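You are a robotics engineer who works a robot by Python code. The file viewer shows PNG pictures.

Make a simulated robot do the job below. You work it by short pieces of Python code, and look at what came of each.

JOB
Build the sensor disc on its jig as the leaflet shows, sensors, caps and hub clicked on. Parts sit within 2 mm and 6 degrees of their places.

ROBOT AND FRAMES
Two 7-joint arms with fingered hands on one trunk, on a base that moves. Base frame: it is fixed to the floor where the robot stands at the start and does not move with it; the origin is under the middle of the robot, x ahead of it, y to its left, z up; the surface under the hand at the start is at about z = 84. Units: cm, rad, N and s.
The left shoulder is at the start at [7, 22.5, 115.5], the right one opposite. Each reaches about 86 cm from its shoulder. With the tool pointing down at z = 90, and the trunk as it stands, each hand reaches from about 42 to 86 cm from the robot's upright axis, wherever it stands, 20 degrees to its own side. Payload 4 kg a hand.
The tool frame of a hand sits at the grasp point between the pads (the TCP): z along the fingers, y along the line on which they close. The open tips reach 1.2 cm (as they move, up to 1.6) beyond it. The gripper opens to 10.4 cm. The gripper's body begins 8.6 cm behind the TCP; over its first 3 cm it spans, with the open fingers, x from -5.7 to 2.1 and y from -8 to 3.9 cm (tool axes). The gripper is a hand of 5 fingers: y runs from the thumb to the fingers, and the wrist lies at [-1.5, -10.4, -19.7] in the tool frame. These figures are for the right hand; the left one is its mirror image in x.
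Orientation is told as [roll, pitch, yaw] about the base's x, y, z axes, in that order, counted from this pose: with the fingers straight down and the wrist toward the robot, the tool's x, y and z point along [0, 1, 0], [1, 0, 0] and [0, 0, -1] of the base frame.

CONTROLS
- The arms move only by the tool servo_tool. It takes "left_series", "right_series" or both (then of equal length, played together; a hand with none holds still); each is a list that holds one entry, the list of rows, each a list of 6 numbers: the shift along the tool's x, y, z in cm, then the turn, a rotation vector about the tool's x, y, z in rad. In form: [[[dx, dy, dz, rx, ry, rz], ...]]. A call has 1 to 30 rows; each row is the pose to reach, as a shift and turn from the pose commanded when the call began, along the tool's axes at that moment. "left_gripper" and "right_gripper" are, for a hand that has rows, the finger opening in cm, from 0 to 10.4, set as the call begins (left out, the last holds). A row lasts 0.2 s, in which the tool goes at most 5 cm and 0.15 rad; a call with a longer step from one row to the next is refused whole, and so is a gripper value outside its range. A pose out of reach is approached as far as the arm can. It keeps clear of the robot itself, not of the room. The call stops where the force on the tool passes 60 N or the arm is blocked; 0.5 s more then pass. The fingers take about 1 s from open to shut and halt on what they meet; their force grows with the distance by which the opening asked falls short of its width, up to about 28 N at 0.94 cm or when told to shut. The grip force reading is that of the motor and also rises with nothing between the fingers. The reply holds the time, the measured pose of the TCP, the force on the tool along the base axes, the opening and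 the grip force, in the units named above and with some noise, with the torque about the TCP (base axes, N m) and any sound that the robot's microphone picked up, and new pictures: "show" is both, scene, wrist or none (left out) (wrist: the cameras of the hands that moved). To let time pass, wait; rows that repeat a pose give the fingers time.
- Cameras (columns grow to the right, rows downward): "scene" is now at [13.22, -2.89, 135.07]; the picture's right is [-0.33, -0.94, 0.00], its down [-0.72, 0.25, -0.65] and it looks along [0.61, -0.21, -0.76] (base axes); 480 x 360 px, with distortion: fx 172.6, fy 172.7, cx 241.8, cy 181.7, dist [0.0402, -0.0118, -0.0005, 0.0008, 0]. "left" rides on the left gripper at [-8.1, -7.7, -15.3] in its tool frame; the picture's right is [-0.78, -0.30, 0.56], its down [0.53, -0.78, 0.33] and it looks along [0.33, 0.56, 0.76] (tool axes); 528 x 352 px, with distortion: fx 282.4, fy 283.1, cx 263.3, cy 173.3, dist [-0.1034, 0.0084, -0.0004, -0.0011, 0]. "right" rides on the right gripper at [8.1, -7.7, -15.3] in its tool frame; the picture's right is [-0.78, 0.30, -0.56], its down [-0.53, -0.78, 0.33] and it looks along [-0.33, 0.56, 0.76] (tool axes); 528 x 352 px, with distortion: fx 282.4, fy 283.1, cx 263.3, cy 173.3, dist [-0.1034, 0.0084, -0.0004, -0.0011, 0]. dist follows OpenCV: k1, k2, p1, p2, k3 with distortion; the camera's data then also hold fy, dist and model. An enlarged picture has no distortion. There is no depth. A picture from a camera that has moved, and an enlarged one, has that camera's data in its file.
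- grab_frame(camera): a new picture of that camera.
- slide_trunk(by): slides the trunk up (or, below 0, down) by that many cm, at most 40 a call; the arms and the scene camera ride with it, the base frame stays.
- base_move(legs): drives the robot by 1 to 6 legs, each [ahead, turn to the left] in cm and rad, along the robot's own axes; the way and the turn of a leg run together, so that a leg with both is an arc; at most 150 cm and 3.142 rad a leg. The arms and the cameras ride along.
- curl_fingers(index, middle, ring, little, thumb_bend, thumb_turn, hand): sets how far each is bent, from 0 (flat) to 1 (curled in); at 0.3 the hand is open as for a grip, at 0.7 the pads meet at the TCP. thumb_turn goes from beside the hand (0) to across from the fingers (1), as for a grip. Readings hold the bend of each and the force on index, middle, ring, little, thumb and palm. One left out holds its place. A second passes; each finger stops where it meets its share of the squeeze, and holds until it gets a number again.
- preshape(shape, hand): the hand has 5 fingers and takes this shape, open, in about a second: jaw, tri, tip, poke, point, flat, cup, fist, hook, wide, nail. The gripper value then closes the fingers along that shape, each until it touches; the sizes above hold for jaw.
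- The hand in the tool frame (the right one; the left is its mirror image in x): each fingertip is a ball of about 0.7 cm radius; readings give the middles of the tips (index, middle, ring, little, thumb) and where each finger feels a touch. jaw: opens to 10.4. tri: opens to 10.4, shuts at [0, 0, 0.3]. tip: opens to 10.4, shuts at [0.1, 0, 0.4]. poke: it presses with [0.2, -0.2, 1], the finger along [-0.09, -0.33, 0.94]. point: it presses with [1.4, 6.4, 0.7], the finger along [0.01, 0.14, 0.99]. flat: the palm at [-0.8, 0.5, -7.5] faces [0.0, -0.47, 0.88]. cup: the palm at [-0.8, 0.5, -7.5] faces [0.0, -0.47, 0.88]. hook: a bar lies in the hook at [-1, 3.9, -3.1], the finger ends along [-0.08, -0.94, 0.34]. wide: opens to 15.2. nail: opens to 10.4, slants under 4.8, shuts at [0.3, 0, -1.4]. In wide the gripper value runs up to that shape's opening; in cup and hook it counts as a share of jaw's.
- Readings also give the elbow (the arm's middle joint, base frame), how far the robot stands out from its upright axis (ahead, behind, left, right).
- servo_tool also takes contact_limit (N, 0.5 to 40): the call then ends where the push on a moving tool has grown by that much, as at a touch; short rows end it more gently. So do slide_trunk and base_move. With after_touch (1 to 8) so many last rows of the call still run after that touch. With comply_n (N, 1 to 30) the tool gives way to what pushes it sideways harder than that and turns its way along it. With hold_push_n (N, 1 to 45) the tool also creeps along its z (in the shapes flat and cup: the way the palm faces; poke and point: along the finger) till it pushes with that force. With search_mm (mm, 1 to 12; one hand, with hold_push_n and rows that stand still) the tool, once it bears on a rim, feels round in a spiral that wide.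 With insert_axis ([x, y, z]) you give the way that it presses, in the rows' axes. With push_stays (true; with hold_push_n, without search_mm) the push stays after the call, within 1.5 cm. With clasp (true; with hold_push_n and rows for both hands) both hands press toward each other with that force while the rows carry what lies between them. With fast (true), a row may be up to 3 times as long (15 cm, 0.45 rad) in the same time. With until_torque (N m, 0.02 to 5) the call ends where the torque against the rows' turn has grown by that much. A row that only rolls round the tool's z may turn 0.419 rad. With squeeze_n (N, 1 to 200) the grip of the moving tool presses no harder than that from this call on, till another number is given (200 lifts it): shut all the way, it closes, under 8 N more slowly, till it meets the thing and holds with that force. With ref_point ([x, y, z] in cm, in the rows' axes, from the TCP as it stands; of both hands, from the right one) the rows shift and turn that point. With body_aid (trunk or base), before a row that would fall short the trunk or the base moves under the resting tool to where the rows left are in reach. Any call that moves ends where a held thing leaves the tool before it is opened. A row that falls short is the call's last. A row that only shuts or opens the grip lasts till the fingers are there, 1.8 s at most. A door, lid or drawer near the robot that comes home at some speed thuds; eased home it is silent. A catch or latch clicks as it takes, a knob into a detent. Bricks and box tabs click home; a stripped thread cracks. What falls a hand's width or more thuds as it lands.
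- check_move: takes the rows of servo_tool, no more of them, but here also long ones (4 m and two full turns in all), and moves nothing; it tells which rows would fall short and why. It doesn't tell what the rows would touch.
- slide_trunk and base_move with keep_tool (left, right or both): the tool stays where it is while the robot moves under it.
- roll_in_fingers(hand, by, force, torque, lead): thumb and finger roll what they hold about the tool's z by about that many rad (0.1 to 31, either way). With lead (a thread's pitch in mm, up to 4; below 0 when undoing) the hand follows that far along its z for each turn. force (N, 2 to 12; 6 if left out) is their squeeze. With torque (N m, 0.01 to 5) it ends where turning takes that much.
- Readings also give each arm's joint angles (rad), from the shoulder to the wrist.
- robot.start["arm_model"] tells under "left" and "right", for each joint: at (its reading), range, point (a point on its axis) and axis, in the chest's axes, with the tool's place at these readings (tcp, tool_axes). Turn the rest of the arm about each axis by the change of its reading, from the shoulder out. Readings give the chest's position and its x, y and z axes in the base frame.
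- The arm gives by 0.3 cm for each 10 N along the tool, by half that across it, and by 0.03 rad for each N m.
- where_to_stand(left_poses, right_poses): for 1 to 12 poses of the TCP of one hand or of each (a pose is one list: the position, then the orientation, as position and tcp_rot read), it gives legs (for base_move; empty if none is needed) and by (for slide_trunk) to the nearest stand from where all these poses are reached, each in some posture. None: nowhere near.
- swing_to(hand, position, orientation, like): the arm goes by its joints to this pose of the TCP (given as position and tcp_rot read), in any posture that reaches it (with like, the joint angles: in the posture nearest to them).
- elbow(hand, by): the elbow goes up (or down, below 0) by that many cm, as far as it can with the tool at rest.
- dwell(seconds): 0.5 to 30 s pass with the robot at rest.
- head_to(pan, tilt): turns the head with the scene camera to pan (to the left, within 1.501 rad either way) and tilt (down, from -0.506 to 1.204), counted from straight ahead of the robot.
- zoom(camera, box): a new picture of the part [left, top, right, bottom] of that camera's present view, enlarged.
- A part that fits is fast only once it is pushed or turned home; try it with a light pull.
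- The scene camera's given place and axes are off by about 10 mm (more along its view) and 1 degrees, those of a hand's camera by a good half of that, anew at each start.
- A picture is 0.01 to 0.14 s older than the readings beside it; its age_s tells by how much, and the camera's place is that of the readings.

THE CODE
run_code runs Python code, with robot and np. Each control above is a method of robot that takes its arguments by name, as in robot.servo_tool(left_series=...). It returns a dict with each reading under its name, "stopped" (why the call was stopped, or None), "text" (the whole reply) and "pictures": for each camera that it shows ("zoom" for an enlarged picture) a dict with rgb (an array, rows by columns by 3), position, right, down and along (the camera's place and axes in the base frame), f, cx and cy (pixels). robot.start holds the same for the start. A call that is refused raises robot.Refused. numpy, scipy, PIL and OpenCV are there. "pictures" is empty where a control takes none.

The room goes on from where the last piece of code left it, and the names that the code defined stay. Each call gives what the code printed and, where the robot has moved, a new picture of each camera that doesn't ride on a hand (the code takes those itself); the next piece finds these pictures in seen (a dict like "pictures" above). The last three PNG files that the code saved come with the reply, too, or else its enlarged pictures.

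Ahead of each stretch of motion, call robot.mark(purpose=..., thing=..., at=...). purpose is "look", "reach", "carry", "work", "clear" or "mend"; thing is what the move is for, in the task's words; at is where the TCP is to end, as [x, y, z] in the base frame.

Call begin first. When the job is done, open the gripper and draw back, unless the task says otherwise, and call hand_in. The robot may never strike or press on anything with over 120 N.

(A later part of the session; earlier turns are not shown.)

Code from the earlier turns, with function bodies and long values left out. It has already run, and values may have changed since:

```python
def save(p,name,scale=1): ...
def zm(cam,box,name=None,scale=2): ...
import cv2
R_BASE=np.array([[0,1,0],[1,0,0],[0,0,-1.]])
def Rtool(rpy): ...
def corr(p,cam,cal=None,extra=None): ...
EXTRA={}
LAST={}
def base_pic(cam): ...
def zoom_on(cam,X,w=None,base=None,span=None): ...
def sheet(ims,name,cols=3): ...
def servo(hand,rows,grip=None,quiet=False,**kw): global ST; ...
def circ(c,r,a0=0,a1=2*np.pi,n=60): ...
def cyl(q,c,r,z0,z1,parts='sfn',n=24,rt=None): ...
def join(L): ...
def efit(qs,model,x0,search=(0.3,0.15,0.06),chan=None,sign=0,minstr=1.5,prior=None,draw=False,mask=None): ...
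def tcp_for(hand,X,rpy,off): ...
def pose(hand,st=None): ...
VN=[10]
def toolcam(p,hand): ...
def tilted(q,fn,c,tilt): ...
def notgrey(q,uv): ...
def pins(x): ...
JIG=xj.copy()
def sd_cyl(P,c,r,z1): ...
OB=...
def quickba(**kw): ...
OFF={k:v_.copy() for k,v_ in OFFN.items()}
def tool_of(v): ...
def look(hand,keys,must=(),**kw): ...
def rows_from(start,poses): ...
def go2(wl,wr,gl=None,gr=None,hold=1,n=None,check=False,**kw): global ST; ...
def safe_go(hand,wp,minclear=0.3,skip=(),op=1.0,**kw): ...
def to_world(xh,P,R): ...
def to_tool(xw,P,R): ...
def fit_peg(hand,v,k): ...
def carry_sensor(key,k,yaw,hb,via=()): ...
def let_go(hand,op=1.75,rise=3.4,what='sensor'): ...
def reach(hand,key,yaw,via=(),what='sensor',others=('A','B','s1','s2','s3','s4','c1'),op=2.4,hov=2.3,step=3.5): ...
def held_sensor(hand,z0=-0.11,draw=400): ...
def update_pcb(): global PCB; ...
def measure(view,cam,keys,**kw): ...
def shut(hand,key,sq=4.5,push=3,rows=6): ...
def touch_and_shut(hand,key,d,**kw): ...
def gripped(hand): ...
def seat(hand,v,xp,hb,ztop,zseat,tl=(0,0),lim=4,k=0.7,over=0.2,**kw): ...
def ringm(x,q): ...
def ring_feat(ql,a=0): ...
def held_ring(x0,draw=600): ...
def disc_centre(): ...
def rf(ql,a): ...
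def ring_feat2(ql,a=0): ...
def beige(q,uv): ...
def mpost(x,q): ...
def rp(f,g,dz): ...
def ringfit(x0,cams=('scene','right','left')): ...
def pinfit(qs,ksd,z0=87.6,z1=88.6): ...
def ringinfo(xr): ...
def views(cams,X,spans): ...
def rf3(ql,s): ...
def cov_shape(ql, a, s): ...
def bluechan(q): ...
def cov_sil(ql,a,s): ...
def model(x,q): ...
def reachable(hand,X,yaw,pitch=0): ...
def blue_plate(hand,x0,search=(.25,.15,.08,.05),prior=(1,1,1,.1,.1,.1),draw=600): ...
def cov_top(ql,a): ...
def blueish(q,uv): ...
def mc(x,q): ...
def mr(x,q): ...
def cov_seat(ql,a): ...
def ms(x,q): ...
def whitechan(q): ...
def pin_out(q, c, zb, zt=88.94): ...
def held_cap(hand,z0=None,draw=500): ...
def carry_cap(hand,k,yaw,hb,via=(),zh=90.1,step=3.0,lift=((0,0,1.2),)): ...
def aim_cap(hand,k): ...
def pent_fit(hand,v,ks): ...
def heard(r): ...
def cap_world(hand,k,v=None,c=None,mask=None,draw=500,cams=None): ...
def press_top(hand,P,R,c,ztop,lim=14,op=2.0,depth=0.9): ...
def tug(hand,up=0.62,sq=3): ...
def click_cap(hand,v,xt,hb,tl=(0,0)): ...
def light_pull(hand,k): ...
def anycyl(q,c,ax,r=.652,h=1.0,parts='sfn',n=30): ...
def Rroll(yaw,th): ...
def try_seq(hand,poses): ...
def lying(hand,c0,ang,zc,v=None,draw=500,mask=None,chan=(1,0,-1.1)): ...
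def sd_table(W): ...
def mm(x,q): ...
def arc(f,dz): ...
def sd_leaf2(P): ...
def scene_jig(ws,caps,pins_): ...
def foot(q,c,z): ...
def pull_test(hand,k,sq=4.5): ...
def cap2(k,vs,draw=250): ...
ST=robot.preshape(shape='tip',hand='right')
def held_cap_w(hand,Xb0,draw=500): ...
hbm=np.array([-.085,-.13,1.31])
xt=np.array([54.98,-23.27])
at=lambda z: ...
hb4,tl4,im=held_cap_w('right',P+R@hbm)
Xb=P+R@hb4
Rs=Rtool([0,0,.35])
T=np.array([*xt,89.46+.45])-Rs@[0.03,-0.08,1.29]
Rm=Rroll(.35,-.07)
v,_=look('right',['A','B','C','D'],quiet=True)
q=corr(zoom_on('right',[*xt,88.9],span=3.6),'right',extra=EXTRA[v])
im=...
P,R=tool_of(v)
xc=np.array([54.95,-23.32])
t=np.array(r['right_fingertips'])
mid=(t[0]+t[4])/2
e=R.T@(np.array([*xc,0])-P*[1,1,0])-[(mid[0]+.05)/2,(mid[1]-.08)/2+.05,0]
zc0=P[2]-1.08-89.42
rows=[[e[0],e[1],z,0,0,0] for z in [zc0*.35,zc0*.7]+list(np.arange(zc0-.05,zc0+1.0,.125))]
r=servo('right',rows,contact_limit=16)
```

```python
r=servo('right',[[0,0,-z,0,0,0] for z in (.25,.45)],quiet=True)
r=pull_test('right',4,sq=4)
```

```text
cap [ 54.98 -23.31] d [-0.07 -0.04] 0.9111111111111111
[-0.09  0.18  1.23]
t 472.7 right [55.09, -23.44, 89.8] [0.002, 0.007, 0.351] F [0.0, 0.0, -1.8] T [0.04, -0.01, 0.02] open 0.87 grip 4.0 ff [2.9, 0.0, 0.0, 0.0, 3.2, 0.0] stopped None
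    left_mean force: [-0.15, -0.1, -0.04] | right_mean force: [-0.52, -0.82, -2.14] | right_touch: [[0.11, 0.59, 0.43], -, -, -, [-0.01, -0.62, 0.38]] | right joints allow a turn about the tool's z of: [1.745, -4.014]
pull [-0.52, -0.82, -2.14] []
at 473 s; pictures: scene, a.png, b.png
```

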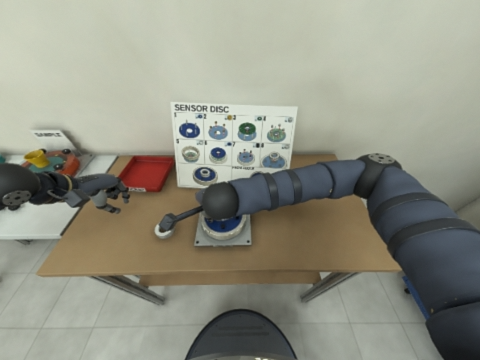

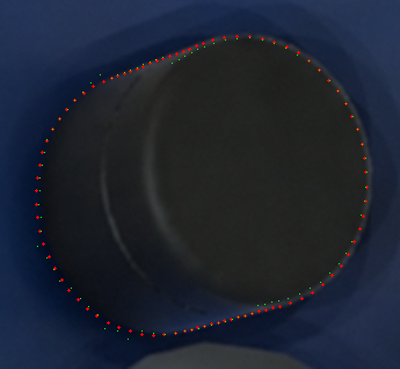

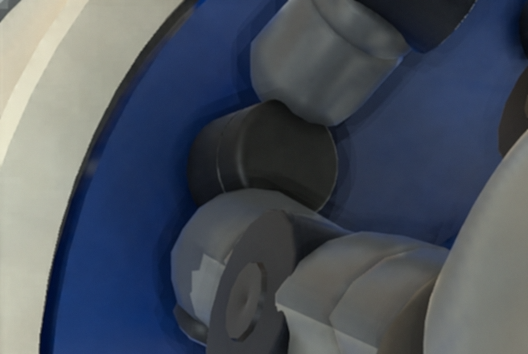

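```python
OB['P5']=lambda P:sd_cyl(P,pins(JIG)[4],.66,89.25)
r=let_go('right',op=2.2,rise=3.4,what='cap')
HUB=np.array([55.13,-8.81,85.0]); qh=[]
base_pic('scene'); VN[0]+=1; ws='S%d'%VN[0]; measure(ws,'scene',['D'],quiet=True); vr,_=look('right',['A','B','C','D'],quiet=True); vl,_=look('left',['A','D'],quiet=True); quickba()
qh=[corr(zoom_on(c,HUB,span=8),c,extra=EXTRA.get(w)) for c,w in (('scene',ws),('right',vr),('left',vl))]
sheet([cv2.resize(q['rgb'],None,fx=1.3,fy=1.3,interpolation=cv2.INTER_CUBIC) for q in qh],'a.png',2)
save(LAST['left'],'b.png',1.5)
p=zm('scene',[255,135,300,170]); save(p,'c.png',1.5)
```

```text
at 475 s; pictures: scene, a.png, b.png, c.png
```

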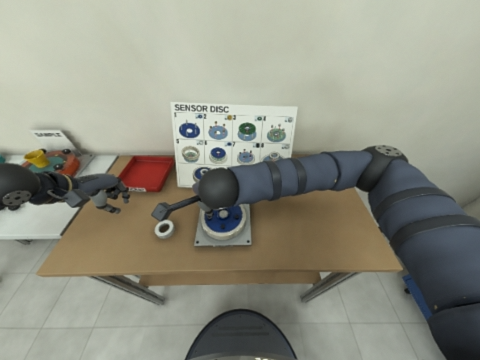

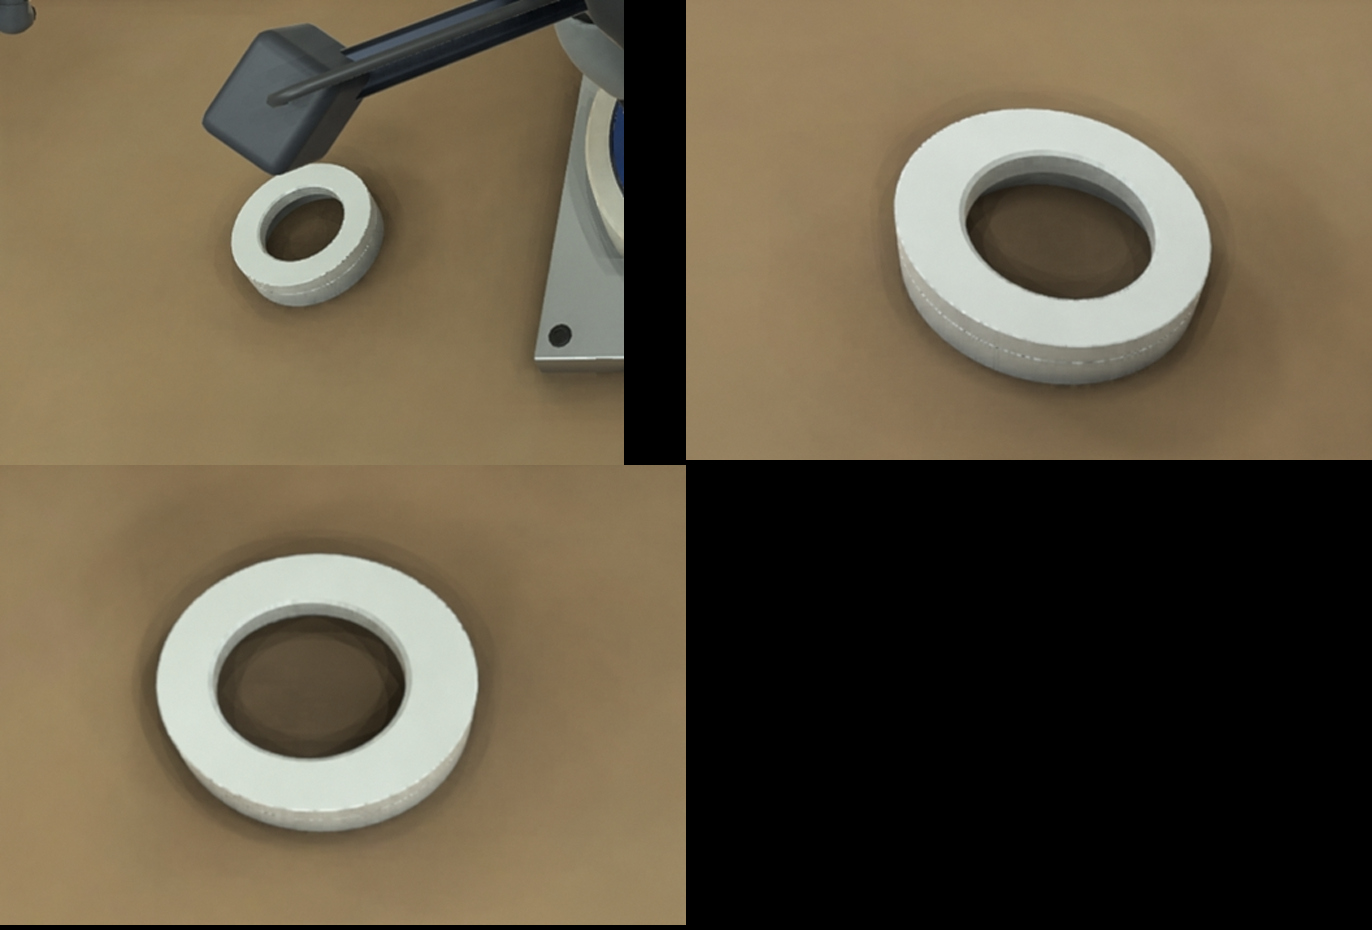

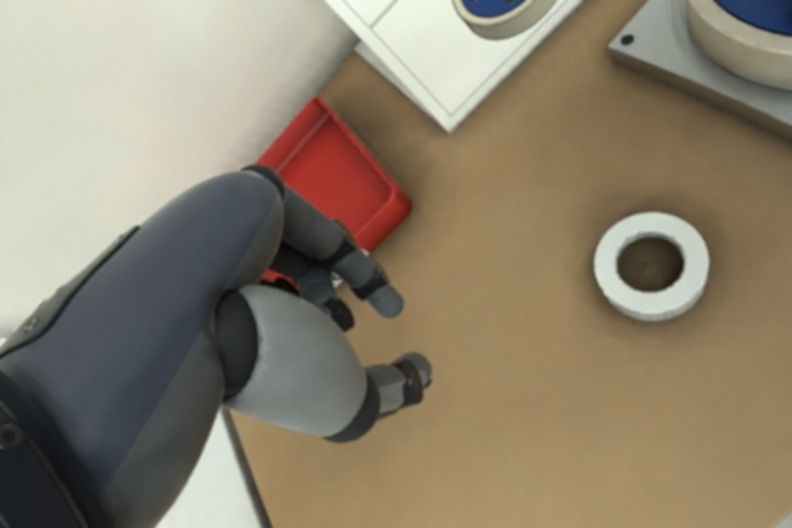

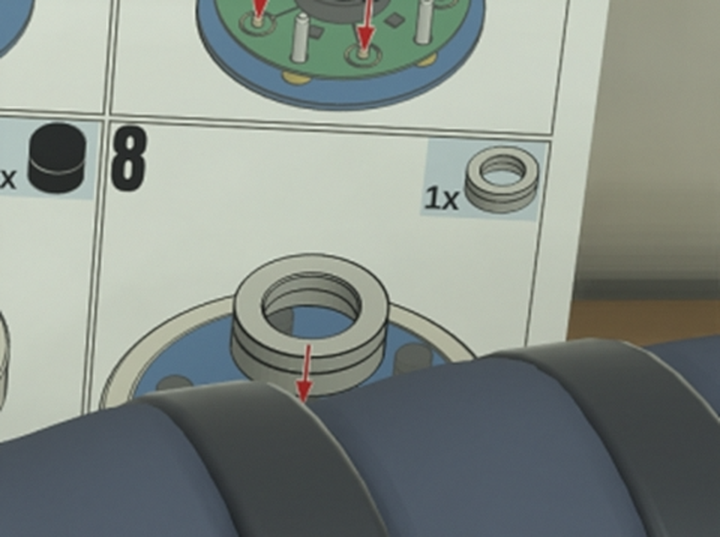

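```python
def hub_shape(ql,s):
    return join([cyl(ql,[0,0],s[0],-s[1],-.02,'sfn',n=50),circ([0,0,0],s[2],n=60)])
def mh(x,q): return tilted(q,lambda ql:hub_shape(ql,x[3:]),np.array(x[:3]),[0,0])
x,rms,inl,im=efit(qh,mh,[55.13,-8.81,85.9,2.9,1.9,1.75],search=(.4,.25,.12,.07,.05),prior=[1,1,1,1,1,1],draw=450,chan=(0,.3,1)); print(x.round(3).tolist(),rms,inl); sheet(im,'a.png',3); XH=x.copy()
```

```text
code18:24: RuntimeWarning: invalid value encountered in arcsin
  d=np.array(c[:2])-q['position'][:2]; D=np.linalg.norm(d); az=np.arctan2(d[1],d[0]); b=np.pi/2+np.arcsin(min(r/D,.99)); out=[]
[55.169, -8.816, 85.84, 2.697, 1.824, 1.633] 0.014815472729274784 0.8222222222222222
at 475 s; pictures: a.png
```

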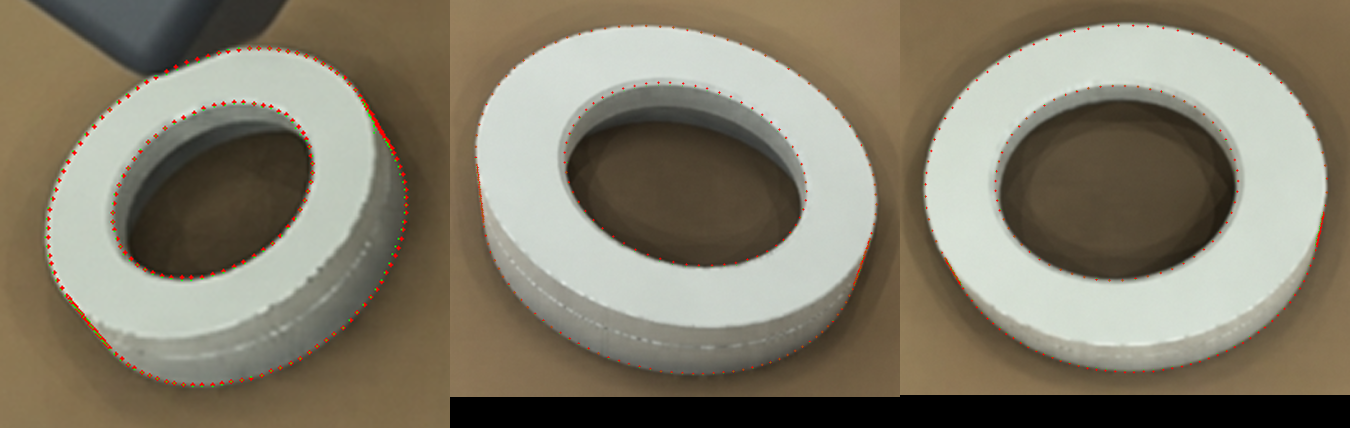

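```python
OB['hub']=lambda P:sd_cyl(P,XH[:2],2.7,85.84)
yh=-1.03
for y in (-.4,-1.03): print(y,reachable('left',[*XH[:2],85.4],y),reachable('left',[*JIG[:2],89.6],y)[:120])
hl=tcp_for('left',[*XH[:2],85.84+1.9],[0,0,yh],OFF['left']); PR,RR=pose('right')
wl=[(hl+[.8,1.5,2.2],[0,0,-.92]),(hl,[0,0,yh])]; wr=[(PR+[0,-4,1.5],RR),(np.array([54,-51,96.0]),[0,0,.6])]
go2(wl,wr,check=True)
```

```text
-0.4 ok left hand would fall short: row 2, 3 (row 2: the arm would meet the other arm; short by 2.7 cm and 0.0 rad; the last pos
-1.03 ok ok
12 every row is in reach
left fingertips at the last pose, as now bent (base frame): [[56.0, -10.4, 87.7], [55.7, -8.3, 92.8], [56.9, -7.1, 93.6], [57.8, -6.4, 94.2], [54.2, -7.4, 87.8]]
right fingertips at the last pose, as now bent (base frame): [[55.3, -50.0, 95.5], [54.0, -52.0, 100.6], [54.6, -53.5, 101.5], [55.2, -54.5, 102.1], [52.2, -52.1, 95.6]]
1:10.4hub 2:9.7hub 3:8.8hub 4:7.7hub 5:6.5hub 6:5.3hub 7:4.2hub 8:3.4hub 9:2.5hub 10:1.6hub 11:1.1hub 12:1.1hub
1:3.4P5 2:4.0collar 3:4.5collar 4:4.9collar 5:5.7P3 6:6.8ring 7:8.9ring 8:11.3ring 9:12.4leaflet 10:12.3leaflet 11:12.3leaflet 12:12.3leaflet
at 475 s; pictures: scene
```

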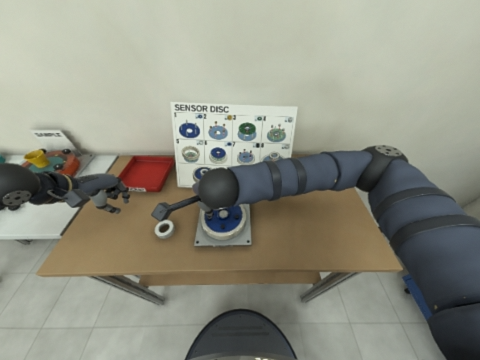

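```python
robot.mark(purpose='reach',thing='hub',at=list((hl-[0,0,2.35]).round(1)))
go2(wl,wr,gl=6.5)
HS=list(XH[3:])
def hub_tool(hand,x0,prior=(1,1,1,.1,.1),draw=600,mask=notgrey,search=(.3,.2,.1,.06,.04)):
    P,R=pose(hand); q=toolcam(zoom_on(hand,P+R@(R_BASE@np.array(x0[:3]))-[0,0,.8],span=7.5),hand)
    def model(x,q): return tilted(q,lambda ql:hub_shape(ql,HS),np.array(x[:3]),x[3:5])
    x=efit(q,model,x0,search=search[:2],prior=[1,1,.01,.003,.003],mask=mask,chan=(.3,.5,.6))[0]
    x,rms,inl,im=efit(q,model,x,search=search[2:],prior=list(prior),draw=draw,mask=mask,chan=(.3,.5,.6)); print('hub in tool',x.round(3).tolist(),'rms %.3f inl %.2f'%(rms,inl)); return x,im
base_pic('left'); P,R=pose('left'); x0=to_tool(np.r_[XH[:3],0,0,0],P,R); xh,im=hub_tool('left',np.r_[x0[:3],0,0]); print(x0,ST['left_fingertips']); sheet(im,'a.png',1)
base_pic('scene'); VN[0]+=1; ws='S%d'%VN[0]; measure(ws,'scene',['A','B','C','D'],quiet=True); vr,_=look('right',['A','B','C','D'],quiet=True); quickba()
cs=[cap2(k,[('scene',ws),('right',vr)])[0] for k in range(5)]; print(np.mean(cs,0))
qq=[corr(zoom_on(c,[*JIG[:2],88.8],span=6),c,extra=EXTRA[w]) for c,w in (('scene',ws),('right',vr))]
def mcol(x,q): return join([circ([x[0],x[1],x[2]],x[3],n=60),circ([x[0],x[1],x[2]],x[4],n=60),cyl(q,x[:2],x[3],88.22,x[2]-.1,'n',n=30)])
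xcol,rms,inl,im=efit(qq,mcol,[*JIG[:2],89.22,2.0,1.68],search=(.15,.1,.06,.04),prior=[1,1,1,.2,.2],draw=500,minstr=.8); print('collar',xcol.round(3),rms,inl); sheet(im,'b.png',2)
```

```text
t 477.8 left [55.2, -8.98, 88.03] [0.0, 0.003, -1.032] F [0.2, -0.3, 0.6] T [-0.04, -0.01, -0.02] open 6.59 grip 0.1 ff [0.0, 0.0, 0.0, 0.1, 0.0, 0.0] stopped None
    left joints allow a turn about the tool's z of: [3.316, -2.443] | right joints allow a turn about the tool's z of: [2.269, -3.491]
t 477.8 right [53.81, -50.96, 95.83] [0.005, -0.005, 0.598] F [0.1, 0.4, 0.0] T [-0.02, -0.03, -0.01] open 2.21 grip 0.0 ff [0.0, 0.0, 0.1, 0.0, 0.0, 0.1] stopped None
    left joints allow a turn about the tool's z of: [3.316, -2.443] | right joints allow a turn about the tool's z of: [2.269, -3.491]
hub in tool [-0.117, 0.126, -2.278, 0.015, -0.016] rms 0.009 inl 0.91
[-0.14  0.18 -2.3   1.03 -0.   -0.  ] [[0.01, 3.99, 0.37], [0.89, -0.38, -4.75], [2.45, -0.78, -5.46], [3.59, -0.79, -6.09], [0.03, -4.06, 0.32]]
cap 0 [ 60.02 -25.35  88.19] inl 0.58
cap 1 [ 59.42 -30.63  88.3 ] inl 0.76
cap 2 [ 54.25 -31.78  88.28] inl 0.88
cap 3 [ 51.55 -27.23  88.29] inl 0.82
cap 4 [ 55.62 -23.13  87.36] inl 0.50
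[ 56.17 -27.62  88.08]
collar [ 56.01 -27.65  89.28   1.99   1.65] 0.015331430777621252 0.7666666666666667
at 478 s; pictures: scene, a.png, b.png
```

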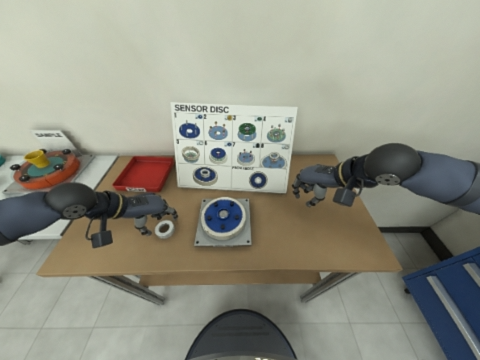

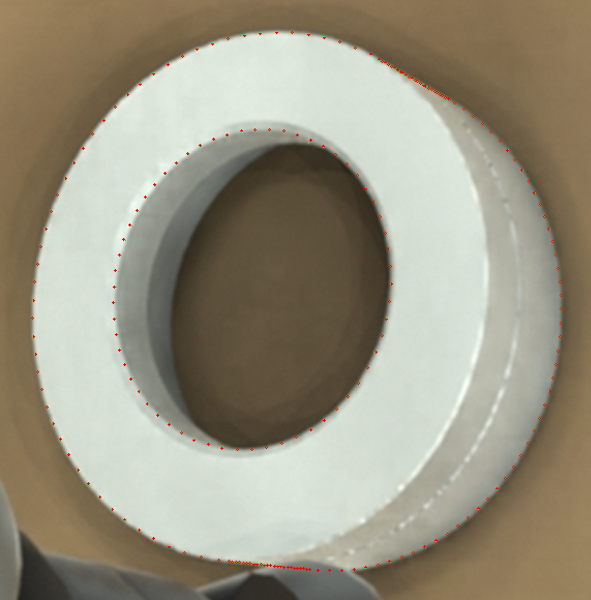

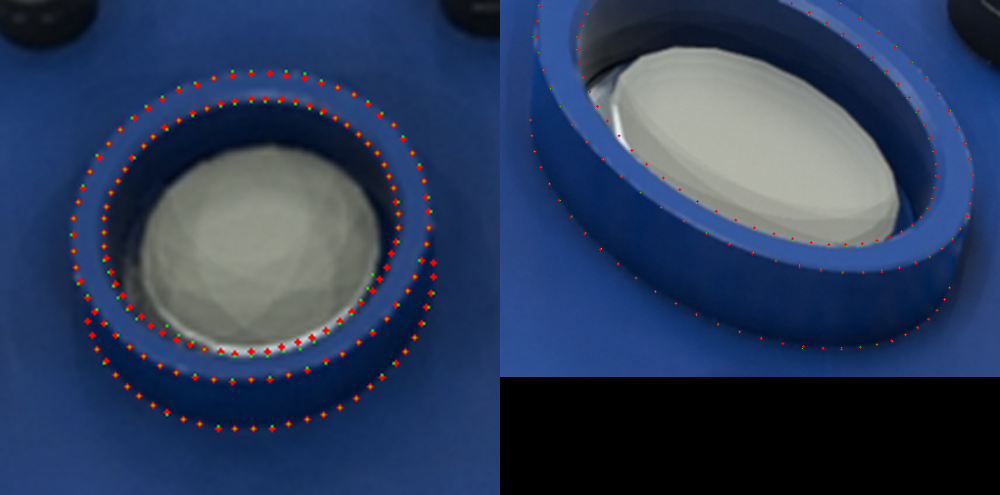

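```python
d=R_BASE@xh[:3]-[0.0,-0.06,-0.12]; print(d)
r=servo('left',[[d[0]*a,d[1]*a,d[2]*f,0,0,0] for a,f in ((.6,.2),(1,.45),(1,.7),(1,.9),(1,1))],contact_limit=2)
r=servo('left',[[0]*6]*3,grip=0,squeeze_n=8); print(r['left_fingertips'])
base_pic('left'); xh,im=hub_tool('left',[-.06,0,.12,0,0]); sheet(im,'a.png',1); print(gripped('left'))
```

```text
[ 0.13 -0.06  2.4 ]
t 479.3 left [55.33, -8.88, 85.78] [-0.003, 0.003, -1.029] F [0.6, 0.0, -0.3] T [0.04, -0.02, -0.02] open 6.59 grip 0.1 ff [0.0, 0.0, 0.0, 0.0, 0.0, 0.0] stopped None
    left joints allow a turn about the tool's z of: [3.316, -2.443]
t 481.0 left [55.34, -8.88, 85.79] [-0.003, 0.001, -1.029] F [0.2, 0.8, -0.4] T [0.0, 0.02, -0.01] open 4.77 grip 7.7 ff [7.6, 0.0, 0.0, 0.1, 7.7, 0.0] stopped None
    left_mean force: [0.09, 0.05, -0.16] | left_touch: [[-0.12, 2.67, 0.37], -, -, -, [0.02, -2.48, 0.33]] | right_mean force: [-0.09, 0.01, 0.02] | left joints allow a turn about the tool's z of: [3.316, -2.443]
[[-0.01, 3.18, 0.37], [0.92, -0.32, -5.15], [2.54, -0.72, -6.03], [3.55, -0.75, -6.62], [0.04, -3.13, 0.39]]
hub in tool [0.055, -0.097, 0.182, 0.01, -0.025] rms 0.009 inl 0.69
True
at 481 s; pictures: scene, a.png
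```

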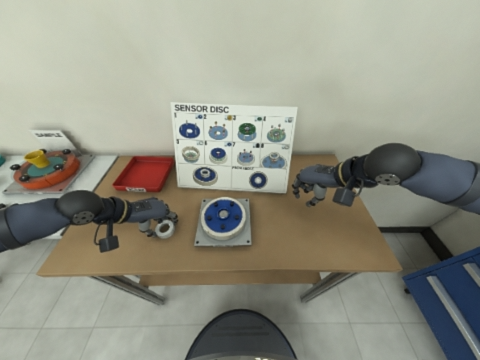

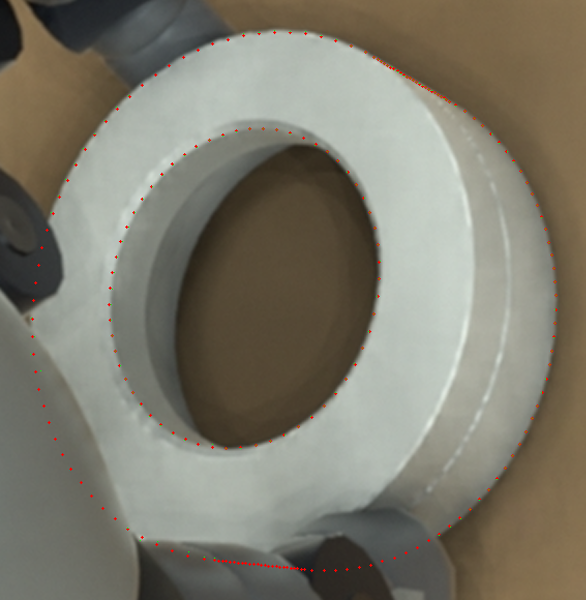

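```python
OB.pop('hub',None); P,R=pose('left'); x6=np.r_[xh[:3],0,0,0]; Rg=Rtool([0,0,yh]); T=np.array([*xcol[:2],91.95])-Rg@(R_BASE@xh[:3])
robot.mark(purpose='carry',thing='hub',at=list((T-[0,0,1.9]).round(1)))
wp=[(P+[0,0,1.5],R),(P+[.1,-2.5,5.8],R),(T+[-.1,6,1.3],Rg),(T,Rg)]
r=safe_go('left',wp,op=5.4,step=2.8,hold=1)
base_pic('left'); xh2,im=hub_tool('left',xh)
base_pic('scene'); VN[0]+=1; ws='S%d'%VN[0]; measure(ws,'scene',['C','B'],quiet=True); vr,_=look('right',['A','B','C','D'],quiet=True); vl,_=look('left',['A','B','C','D'],quiet=True); quickba()
P,R=tool_of(vl); xw0=to_world(np.r_[xh2[:3],0,xh2[3:]],P,R); print('from hand',xw0.round(3))
qq=[corr(zoom_on(c,[*JIG[:2],90.3],span=8),c,extra=EXTRA[w]) for c,w in (('scene',ws),('right',vr),('left',vl))]
sheet([cv2.resize(q['rgb'],None,fx=1.3,fy=1.3,interpolation=cv2.INTER_CUBIC) for q in qq],'b.png',2)
def mhw(x,q): return tilted(q,lambda ql:hub_shape(ql,HS),np.array(x[:3]),x[3:5])
xw,rms,inl,im2=efit(qq,mhw,np.r_[xw0[:3],xw0[4:]],search=(.2,.12,.07,.05),prior=[1,1,1,.1,.1],draw=450,mask=notgrey,chan=(.6,.5,.3)); print('hub',xw.round(3),rms,inl); sheet(im+im2,'a.png',2)
```

```text
12 rows; least clearance (1.62, 'P2', 12)
t 483.8 left [55.96, -27.67, 91.76] [-0.003, 0.003, -1.029] F [0.2, 0.0, -0.4] T [0.02, 0.02, -0.03] open 4.77 grip 8.1 ff [7.7, 0.0, 0.0, 0.0, 7.7, 0.0] stopped None
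    left_touch: [[-0.1, 2.72, 0.42], -, -, -, [-0.01, -2.47, 0.3]] | left joints allow a turn about the tool's z of: [3.491, -2.269]
hub in tool [0.055, -0.102, 0.186, 0.007, -0.025] rms 0.008 inl 0.50
from hand [ 55.94 -27.67  91.95  -1.03  -0.01  -0.02]
hub [ 55.92 -27.67  91.99  -0.    -0.03] 0.011425474054382668 0.31746031746031744
at 484 s; pictures: scene, b.png, a.png
```

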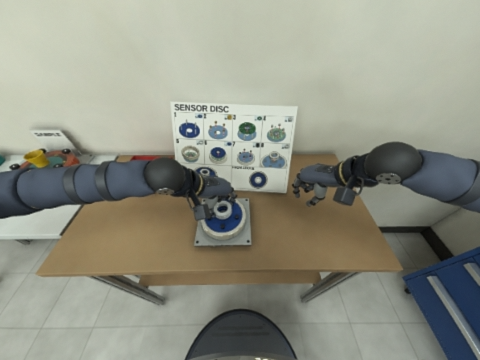

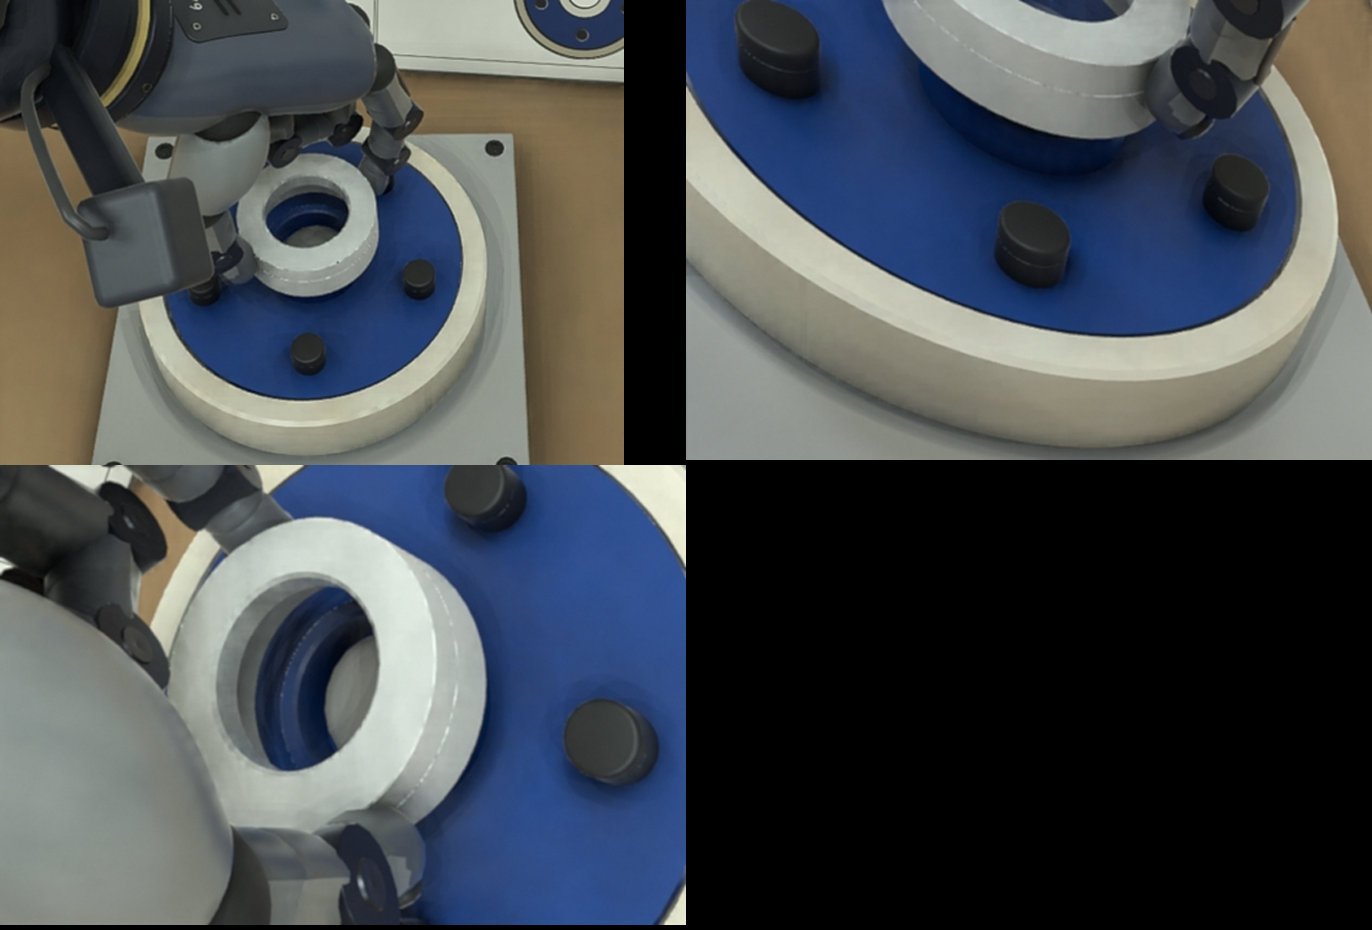

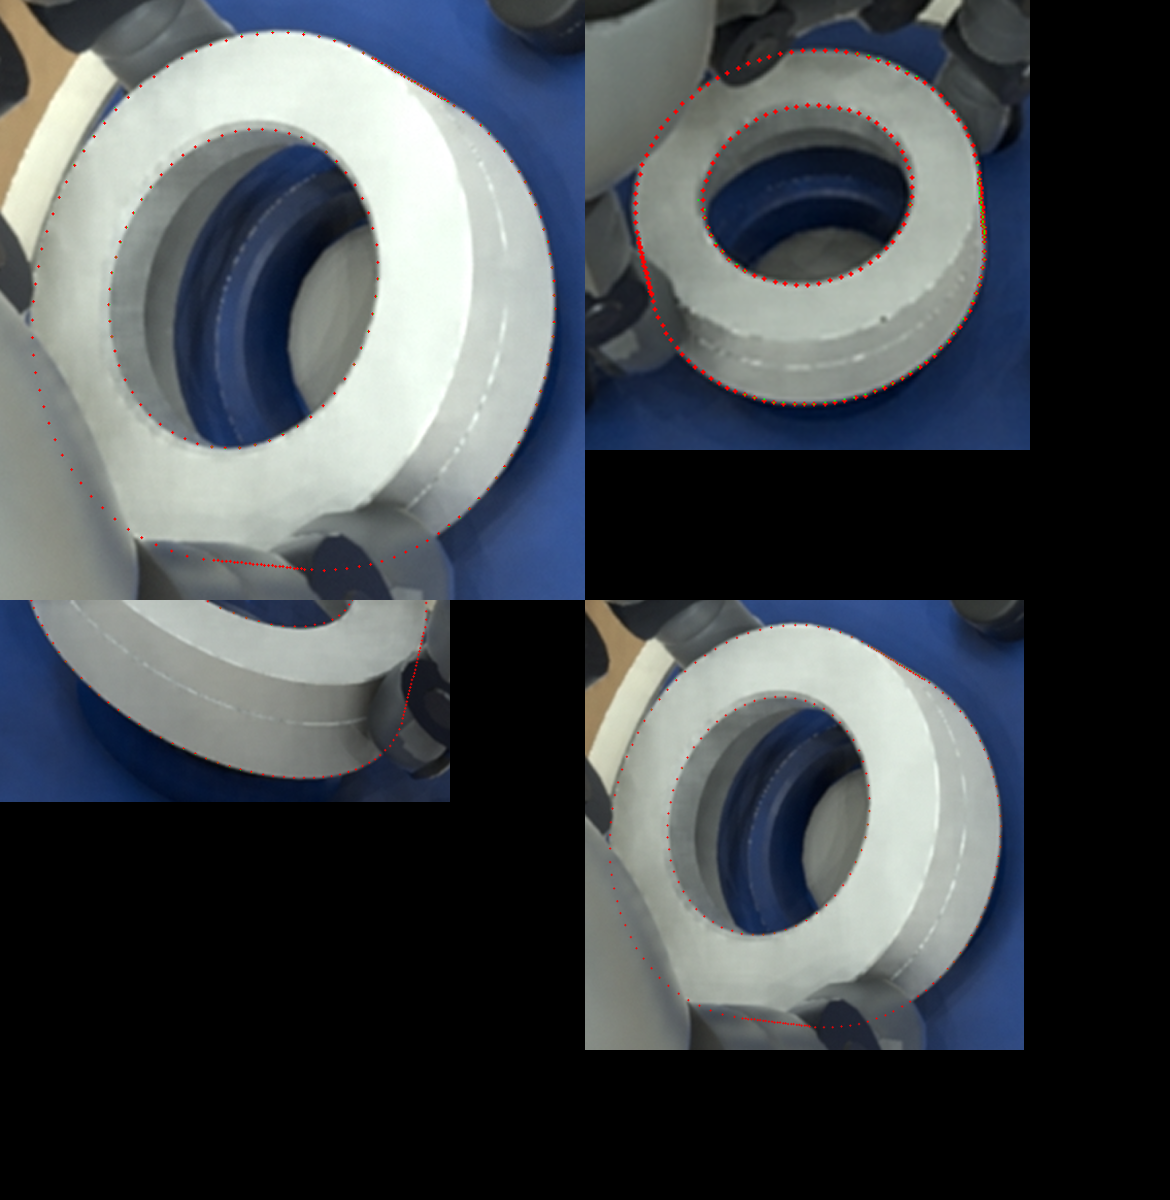

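```python
P,R=tool_of(vl); dxy=np.array([.055,.03,0]); ztop0=91.97
zs=[91.55,91.25,91.05,90.9,90.75,90.6,90.45,90.3,90.15,90.0,89.88]
r=servo('left',rows_from((P,R),[(P+dxy+[0,0,z-ztop0],R) for z in zs]),contact_limit=3); print(heard(r))
def hub_now(x0):
    base_pic('scene'); VN[0]+=1; ws='S%d'%VN[0]; measure(ws,'scene',['C','B'],quiet=True); vr,_=look('right',['A','B','C','D'],quiet=True); vl,_=look('left',['A','B','C','D'],quiet=True); quickba()
    qq=[corr(zoom_on(c,[*JIG[:2],89.4],span=8),c,extra=EXTRA[w]) for c,w in (('scene',ws),('right',vr),('left',vl))]
    sheet([cv2.resize(q['rgb'],None,fx=1.3,fy=1.3,interpolation=cv2.INTER_CUBIC) for q in qq],'b.png',2)
    xw,rms,inl,im2=efit(qq,mhw,x0,search=(.3,.2,.12,.07,.05),prior=[1,1,1,.1,.1],draw=450,mask=notgrey,chan=(.6,.5,.3)); print('hub',xw.round(3).tolist(),round(rms,3),round(inl,2)); sheet(im2,'a.png',3); return xw,vl
P2,R2=pose('left'); xw,vl=hub_now([56.0,-27.65,P2[2]+.19,0,0]); print(tool_of(vl)[0])
```

```text
t 486.6 left [56.08, -27.64, 89.9] [-0.003, 0.003, -1.029] F [0.4, 1.3, -0.2] T [0.01, 0.02, -0.05] open 4.77 grip 7.9 ff [7.7, 0.0, 0.1, 0.0, 8.1, 0.0] stopped stopped in row 11 (left hand): the force on the tool changed by as much as was asked; the commanded pose now lies on the row's line, as far along as the tool got
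    left_touch: [[-0.04, 2.7, 0.45], -, -, -, [0.01, -2.61, 0.28]] | left joints allow a turn about the tool's z of: [3.491, -2.269] | heard: snap | stopped in row 11 (left hand): the force on the tool changed by as much as was asked; the commanded pose now lies on the row's line, as far along as the tool got
['heard: snap']
hub [55.947, -27.671, 90.158, -0.001, -0.02] 0.009 0.23
[ 56.01 -27.58  89.89]
at 487 s; pictures: scene, b.png, a.png
```

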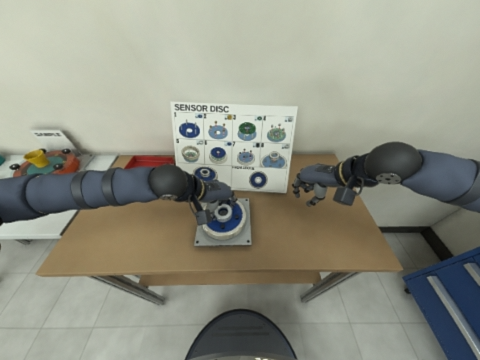

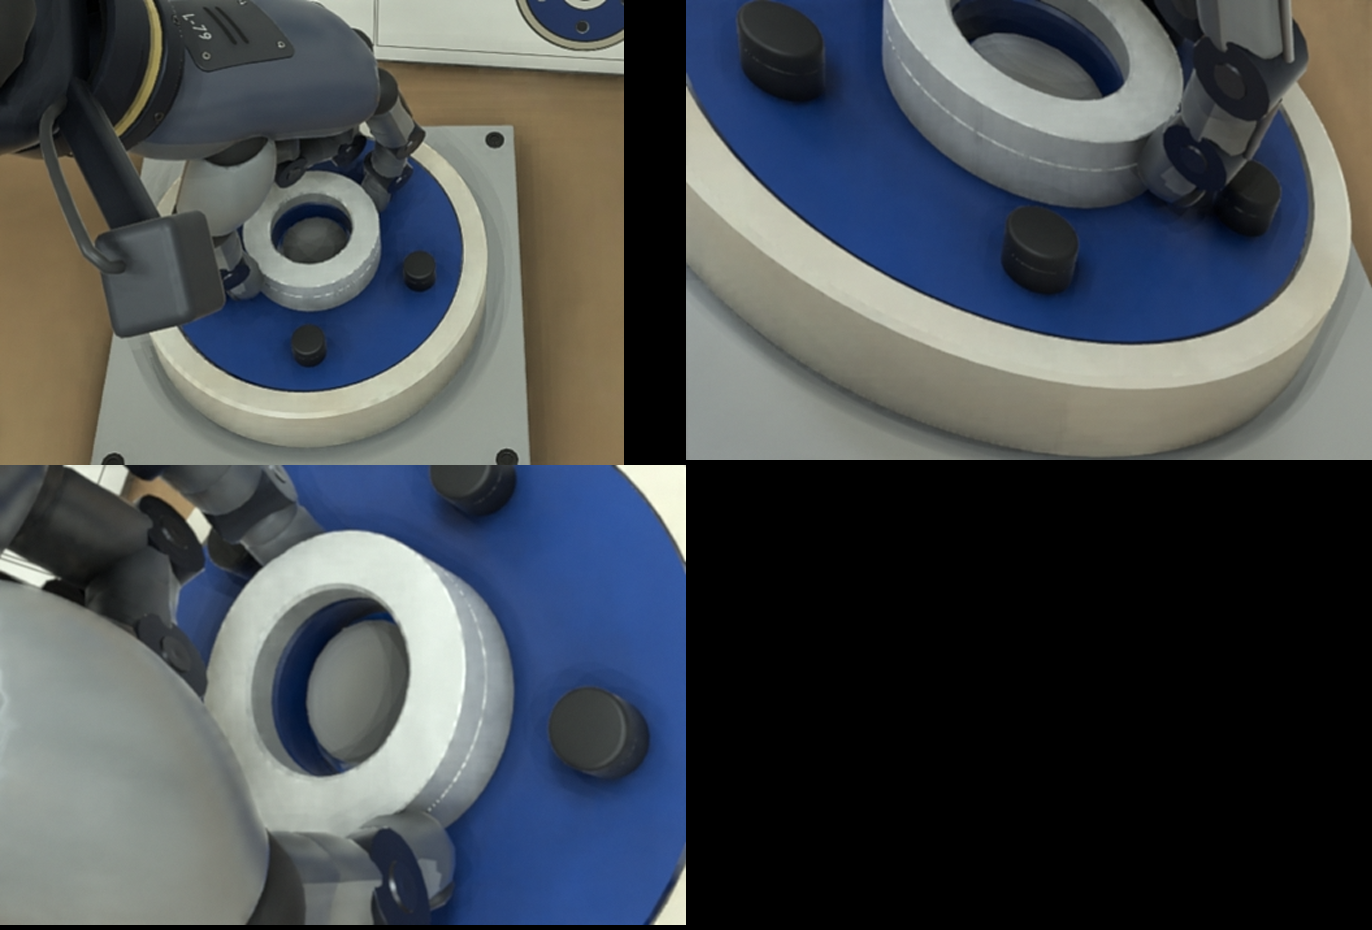

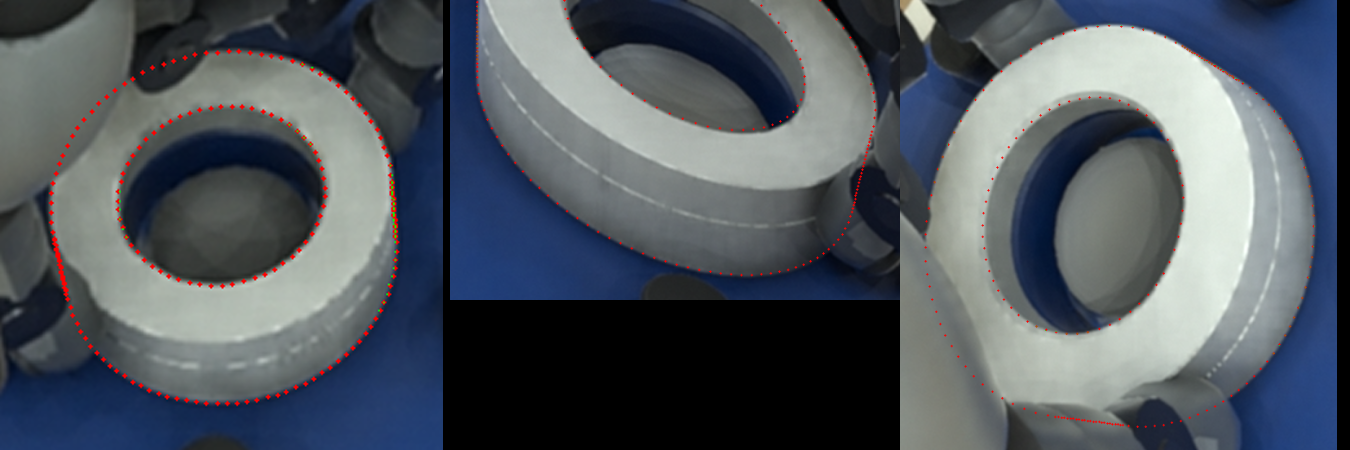

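```python
P,R=pose('left'); robot.mark(purpose='work',thing='hub',at=list((P+[0,0,.1]).round(1)))
r=servo('left',[[0,0,-z,0,0,0] for z in (.06,.12,.17,.17,.17)]); print('pull',r['left_mean force'],heard(r))
xw2,vl=hub_now(xw); print(tool_of(vl)[0])
```

```text
t 487.6 left [56.05, -27.56, 89.95] [-0.003, 0.003, -1.029] F [0.0, 0.6, -1.2] T [0.04, 0.04, 0.0] open 4.77 grip 7.5 ff [7.8, 0.0, 0.0, 0.1, 7.9, 0.0] stopped None
    left_mean force: [-0.01, 0.02, -1.03] | left_touch: [[-0.13, 2.71, 0.37], -, -, -, [0.04, -2.5, 0.29]] | right_mean force: [0.12, 0.13, 0.42] | left joints allow a turn about the tool's z of: [3.491, -2.269]
pull [-0.01, 0.02, -1.03] []
hub [55.957, -27.676, 90.227, -0.003, -0.017] 0.007 0.22
[ 56.03 -27.58  89.97]
at 488 s; pictures: scene, b.png, a.png
```

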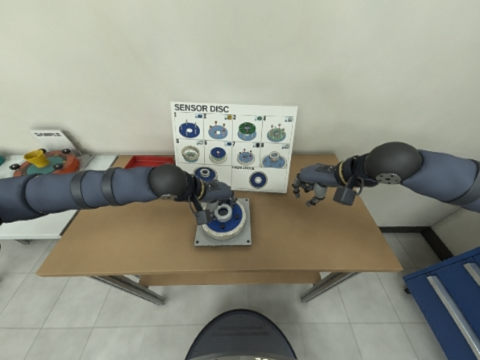

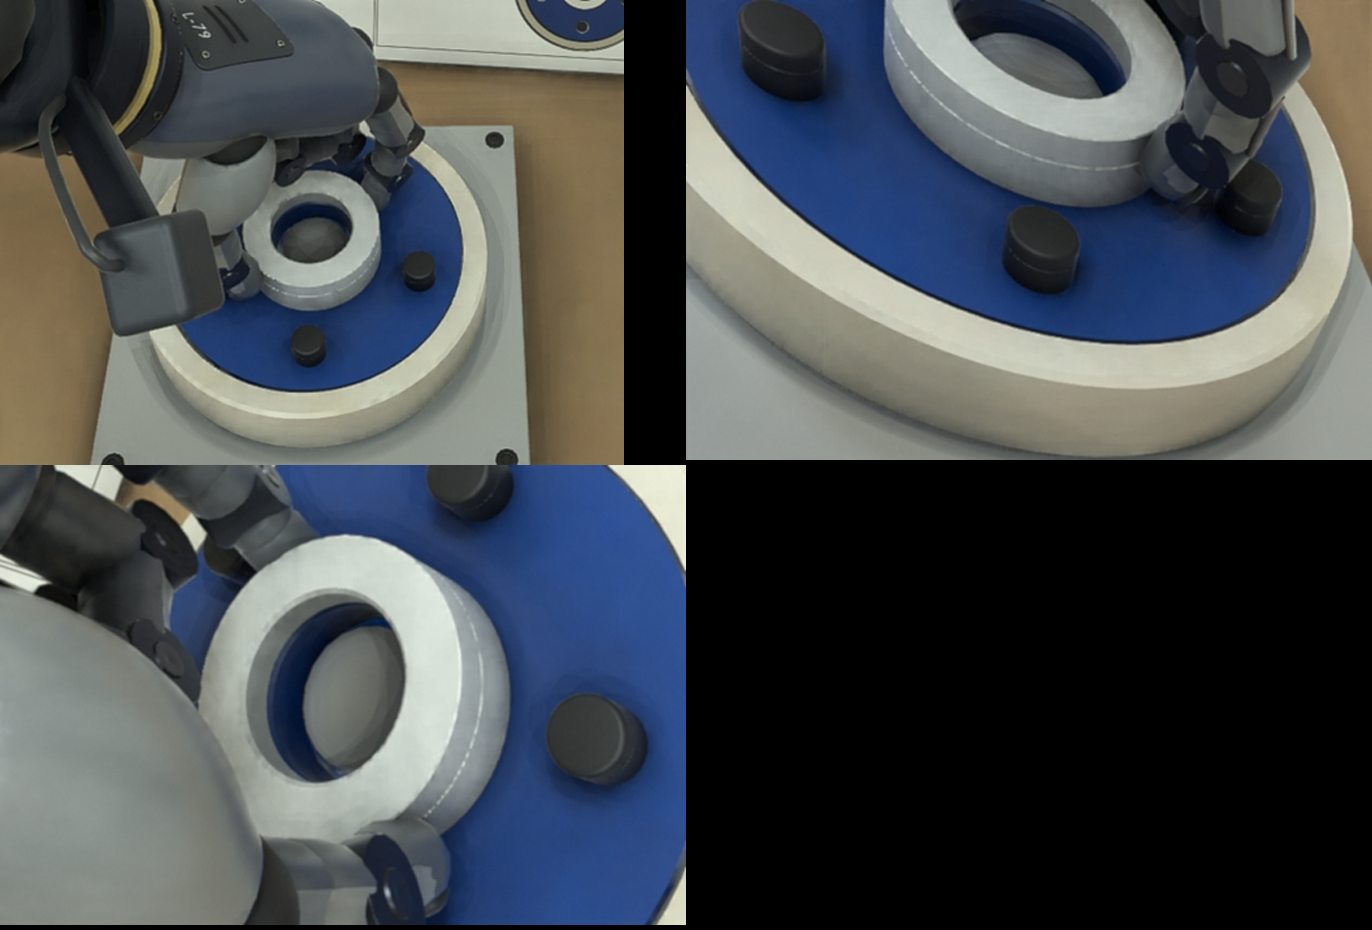

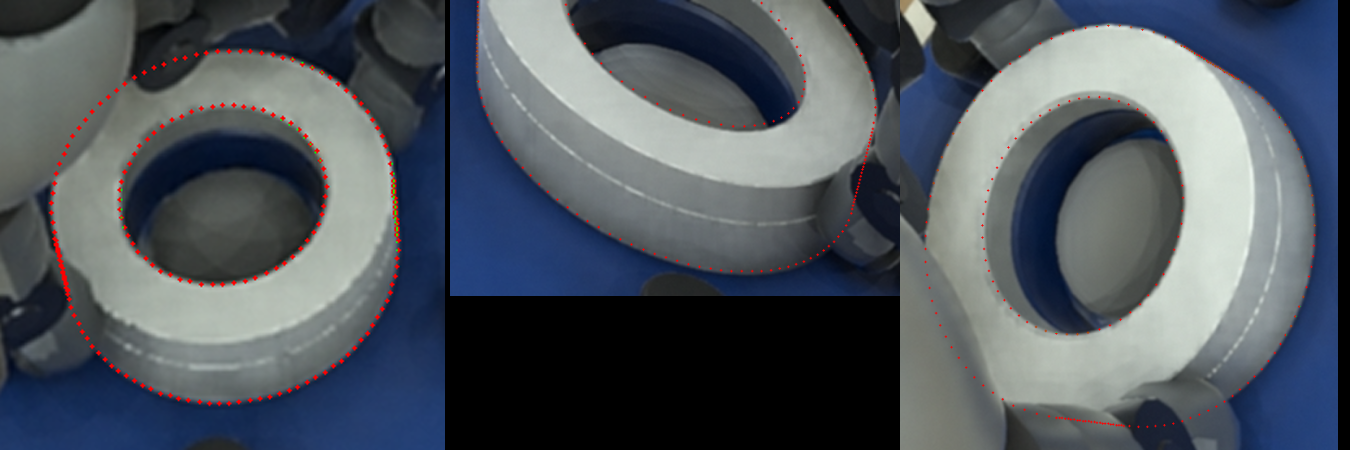

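```python
P,R=pose('left'); robot.mark(purpose='clear',thing='hub',at=[54,-4,97])
r=servo('left',[[0,0,z,0,0,0] for z in (.12,.22,.22)]); print(r.get('left_mean force'))
r=let_go('left',op=6.1,rise=2.6,what='hub')
P,R=pose('left'); robot.mark(purpose='clear',thing='hub',at=[54,-4,97])
r=safe_go('left',[(P+[0,2,2],R),(np.array([54,-4,97.0]),[0,0,-.7])],op=6.1,hold=1)
base_pic('scene'); VN[0]+=1; ws='S%d'%VN[0]; measure(ws,'scene',['A','B','C','D'],quiet=True); vr,_=look('right',['A','B','C','D'],quiet=True); vl,_=look('left',['A','B','C','D'],quiet=True); quickba()
qq=[corr(zoom_on(c,[*JIG[:2],88],span=s),c,extra=EXTRA[w]) for c,w,s in (('scene',ws,16),('right',vr,15),('left',vl,15))]
save(qq[0],'a.png',2.2); save(qq[1],'b.png',2); save(qq[2],'c.png',2)
```

```text
t 488.3 left [56.07, -27.59, 89.86] [-0.003, 0.001, -1.029] F [0.0, 0.2, 0.6] T [0.03, 0.0, -0.02] open 4.77 grip 7.7 ff [8.0, 0.1, 0.0, 0.0, 7.9, 0.1] stopped None
    left_touch: [[-0.1, 2.62, 0.41], -, -, -, [0.03, -2.55, 0.25]] | left joints allow a turn about the tool's z of: [3.491, -2.269]
None
10 rows; least clearance (3.16, 'P2', 1)
t 493.1 left [53.98, -3.8, 96.75] [-0.005, -0.003, -0.702] F [-0.1, -0.4, -0.4] T [-0.01, 0.0, 0.0] open 6.19 grip 0.1 ff [0.0, 0.0, 0.0, 0.0, 0.1, 0.0] stopped None
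    left joints allow a turn about the tool's z of: [3.491, -0.349]
at 493 s; pictures: scene, a.png, b.png, c.png
```

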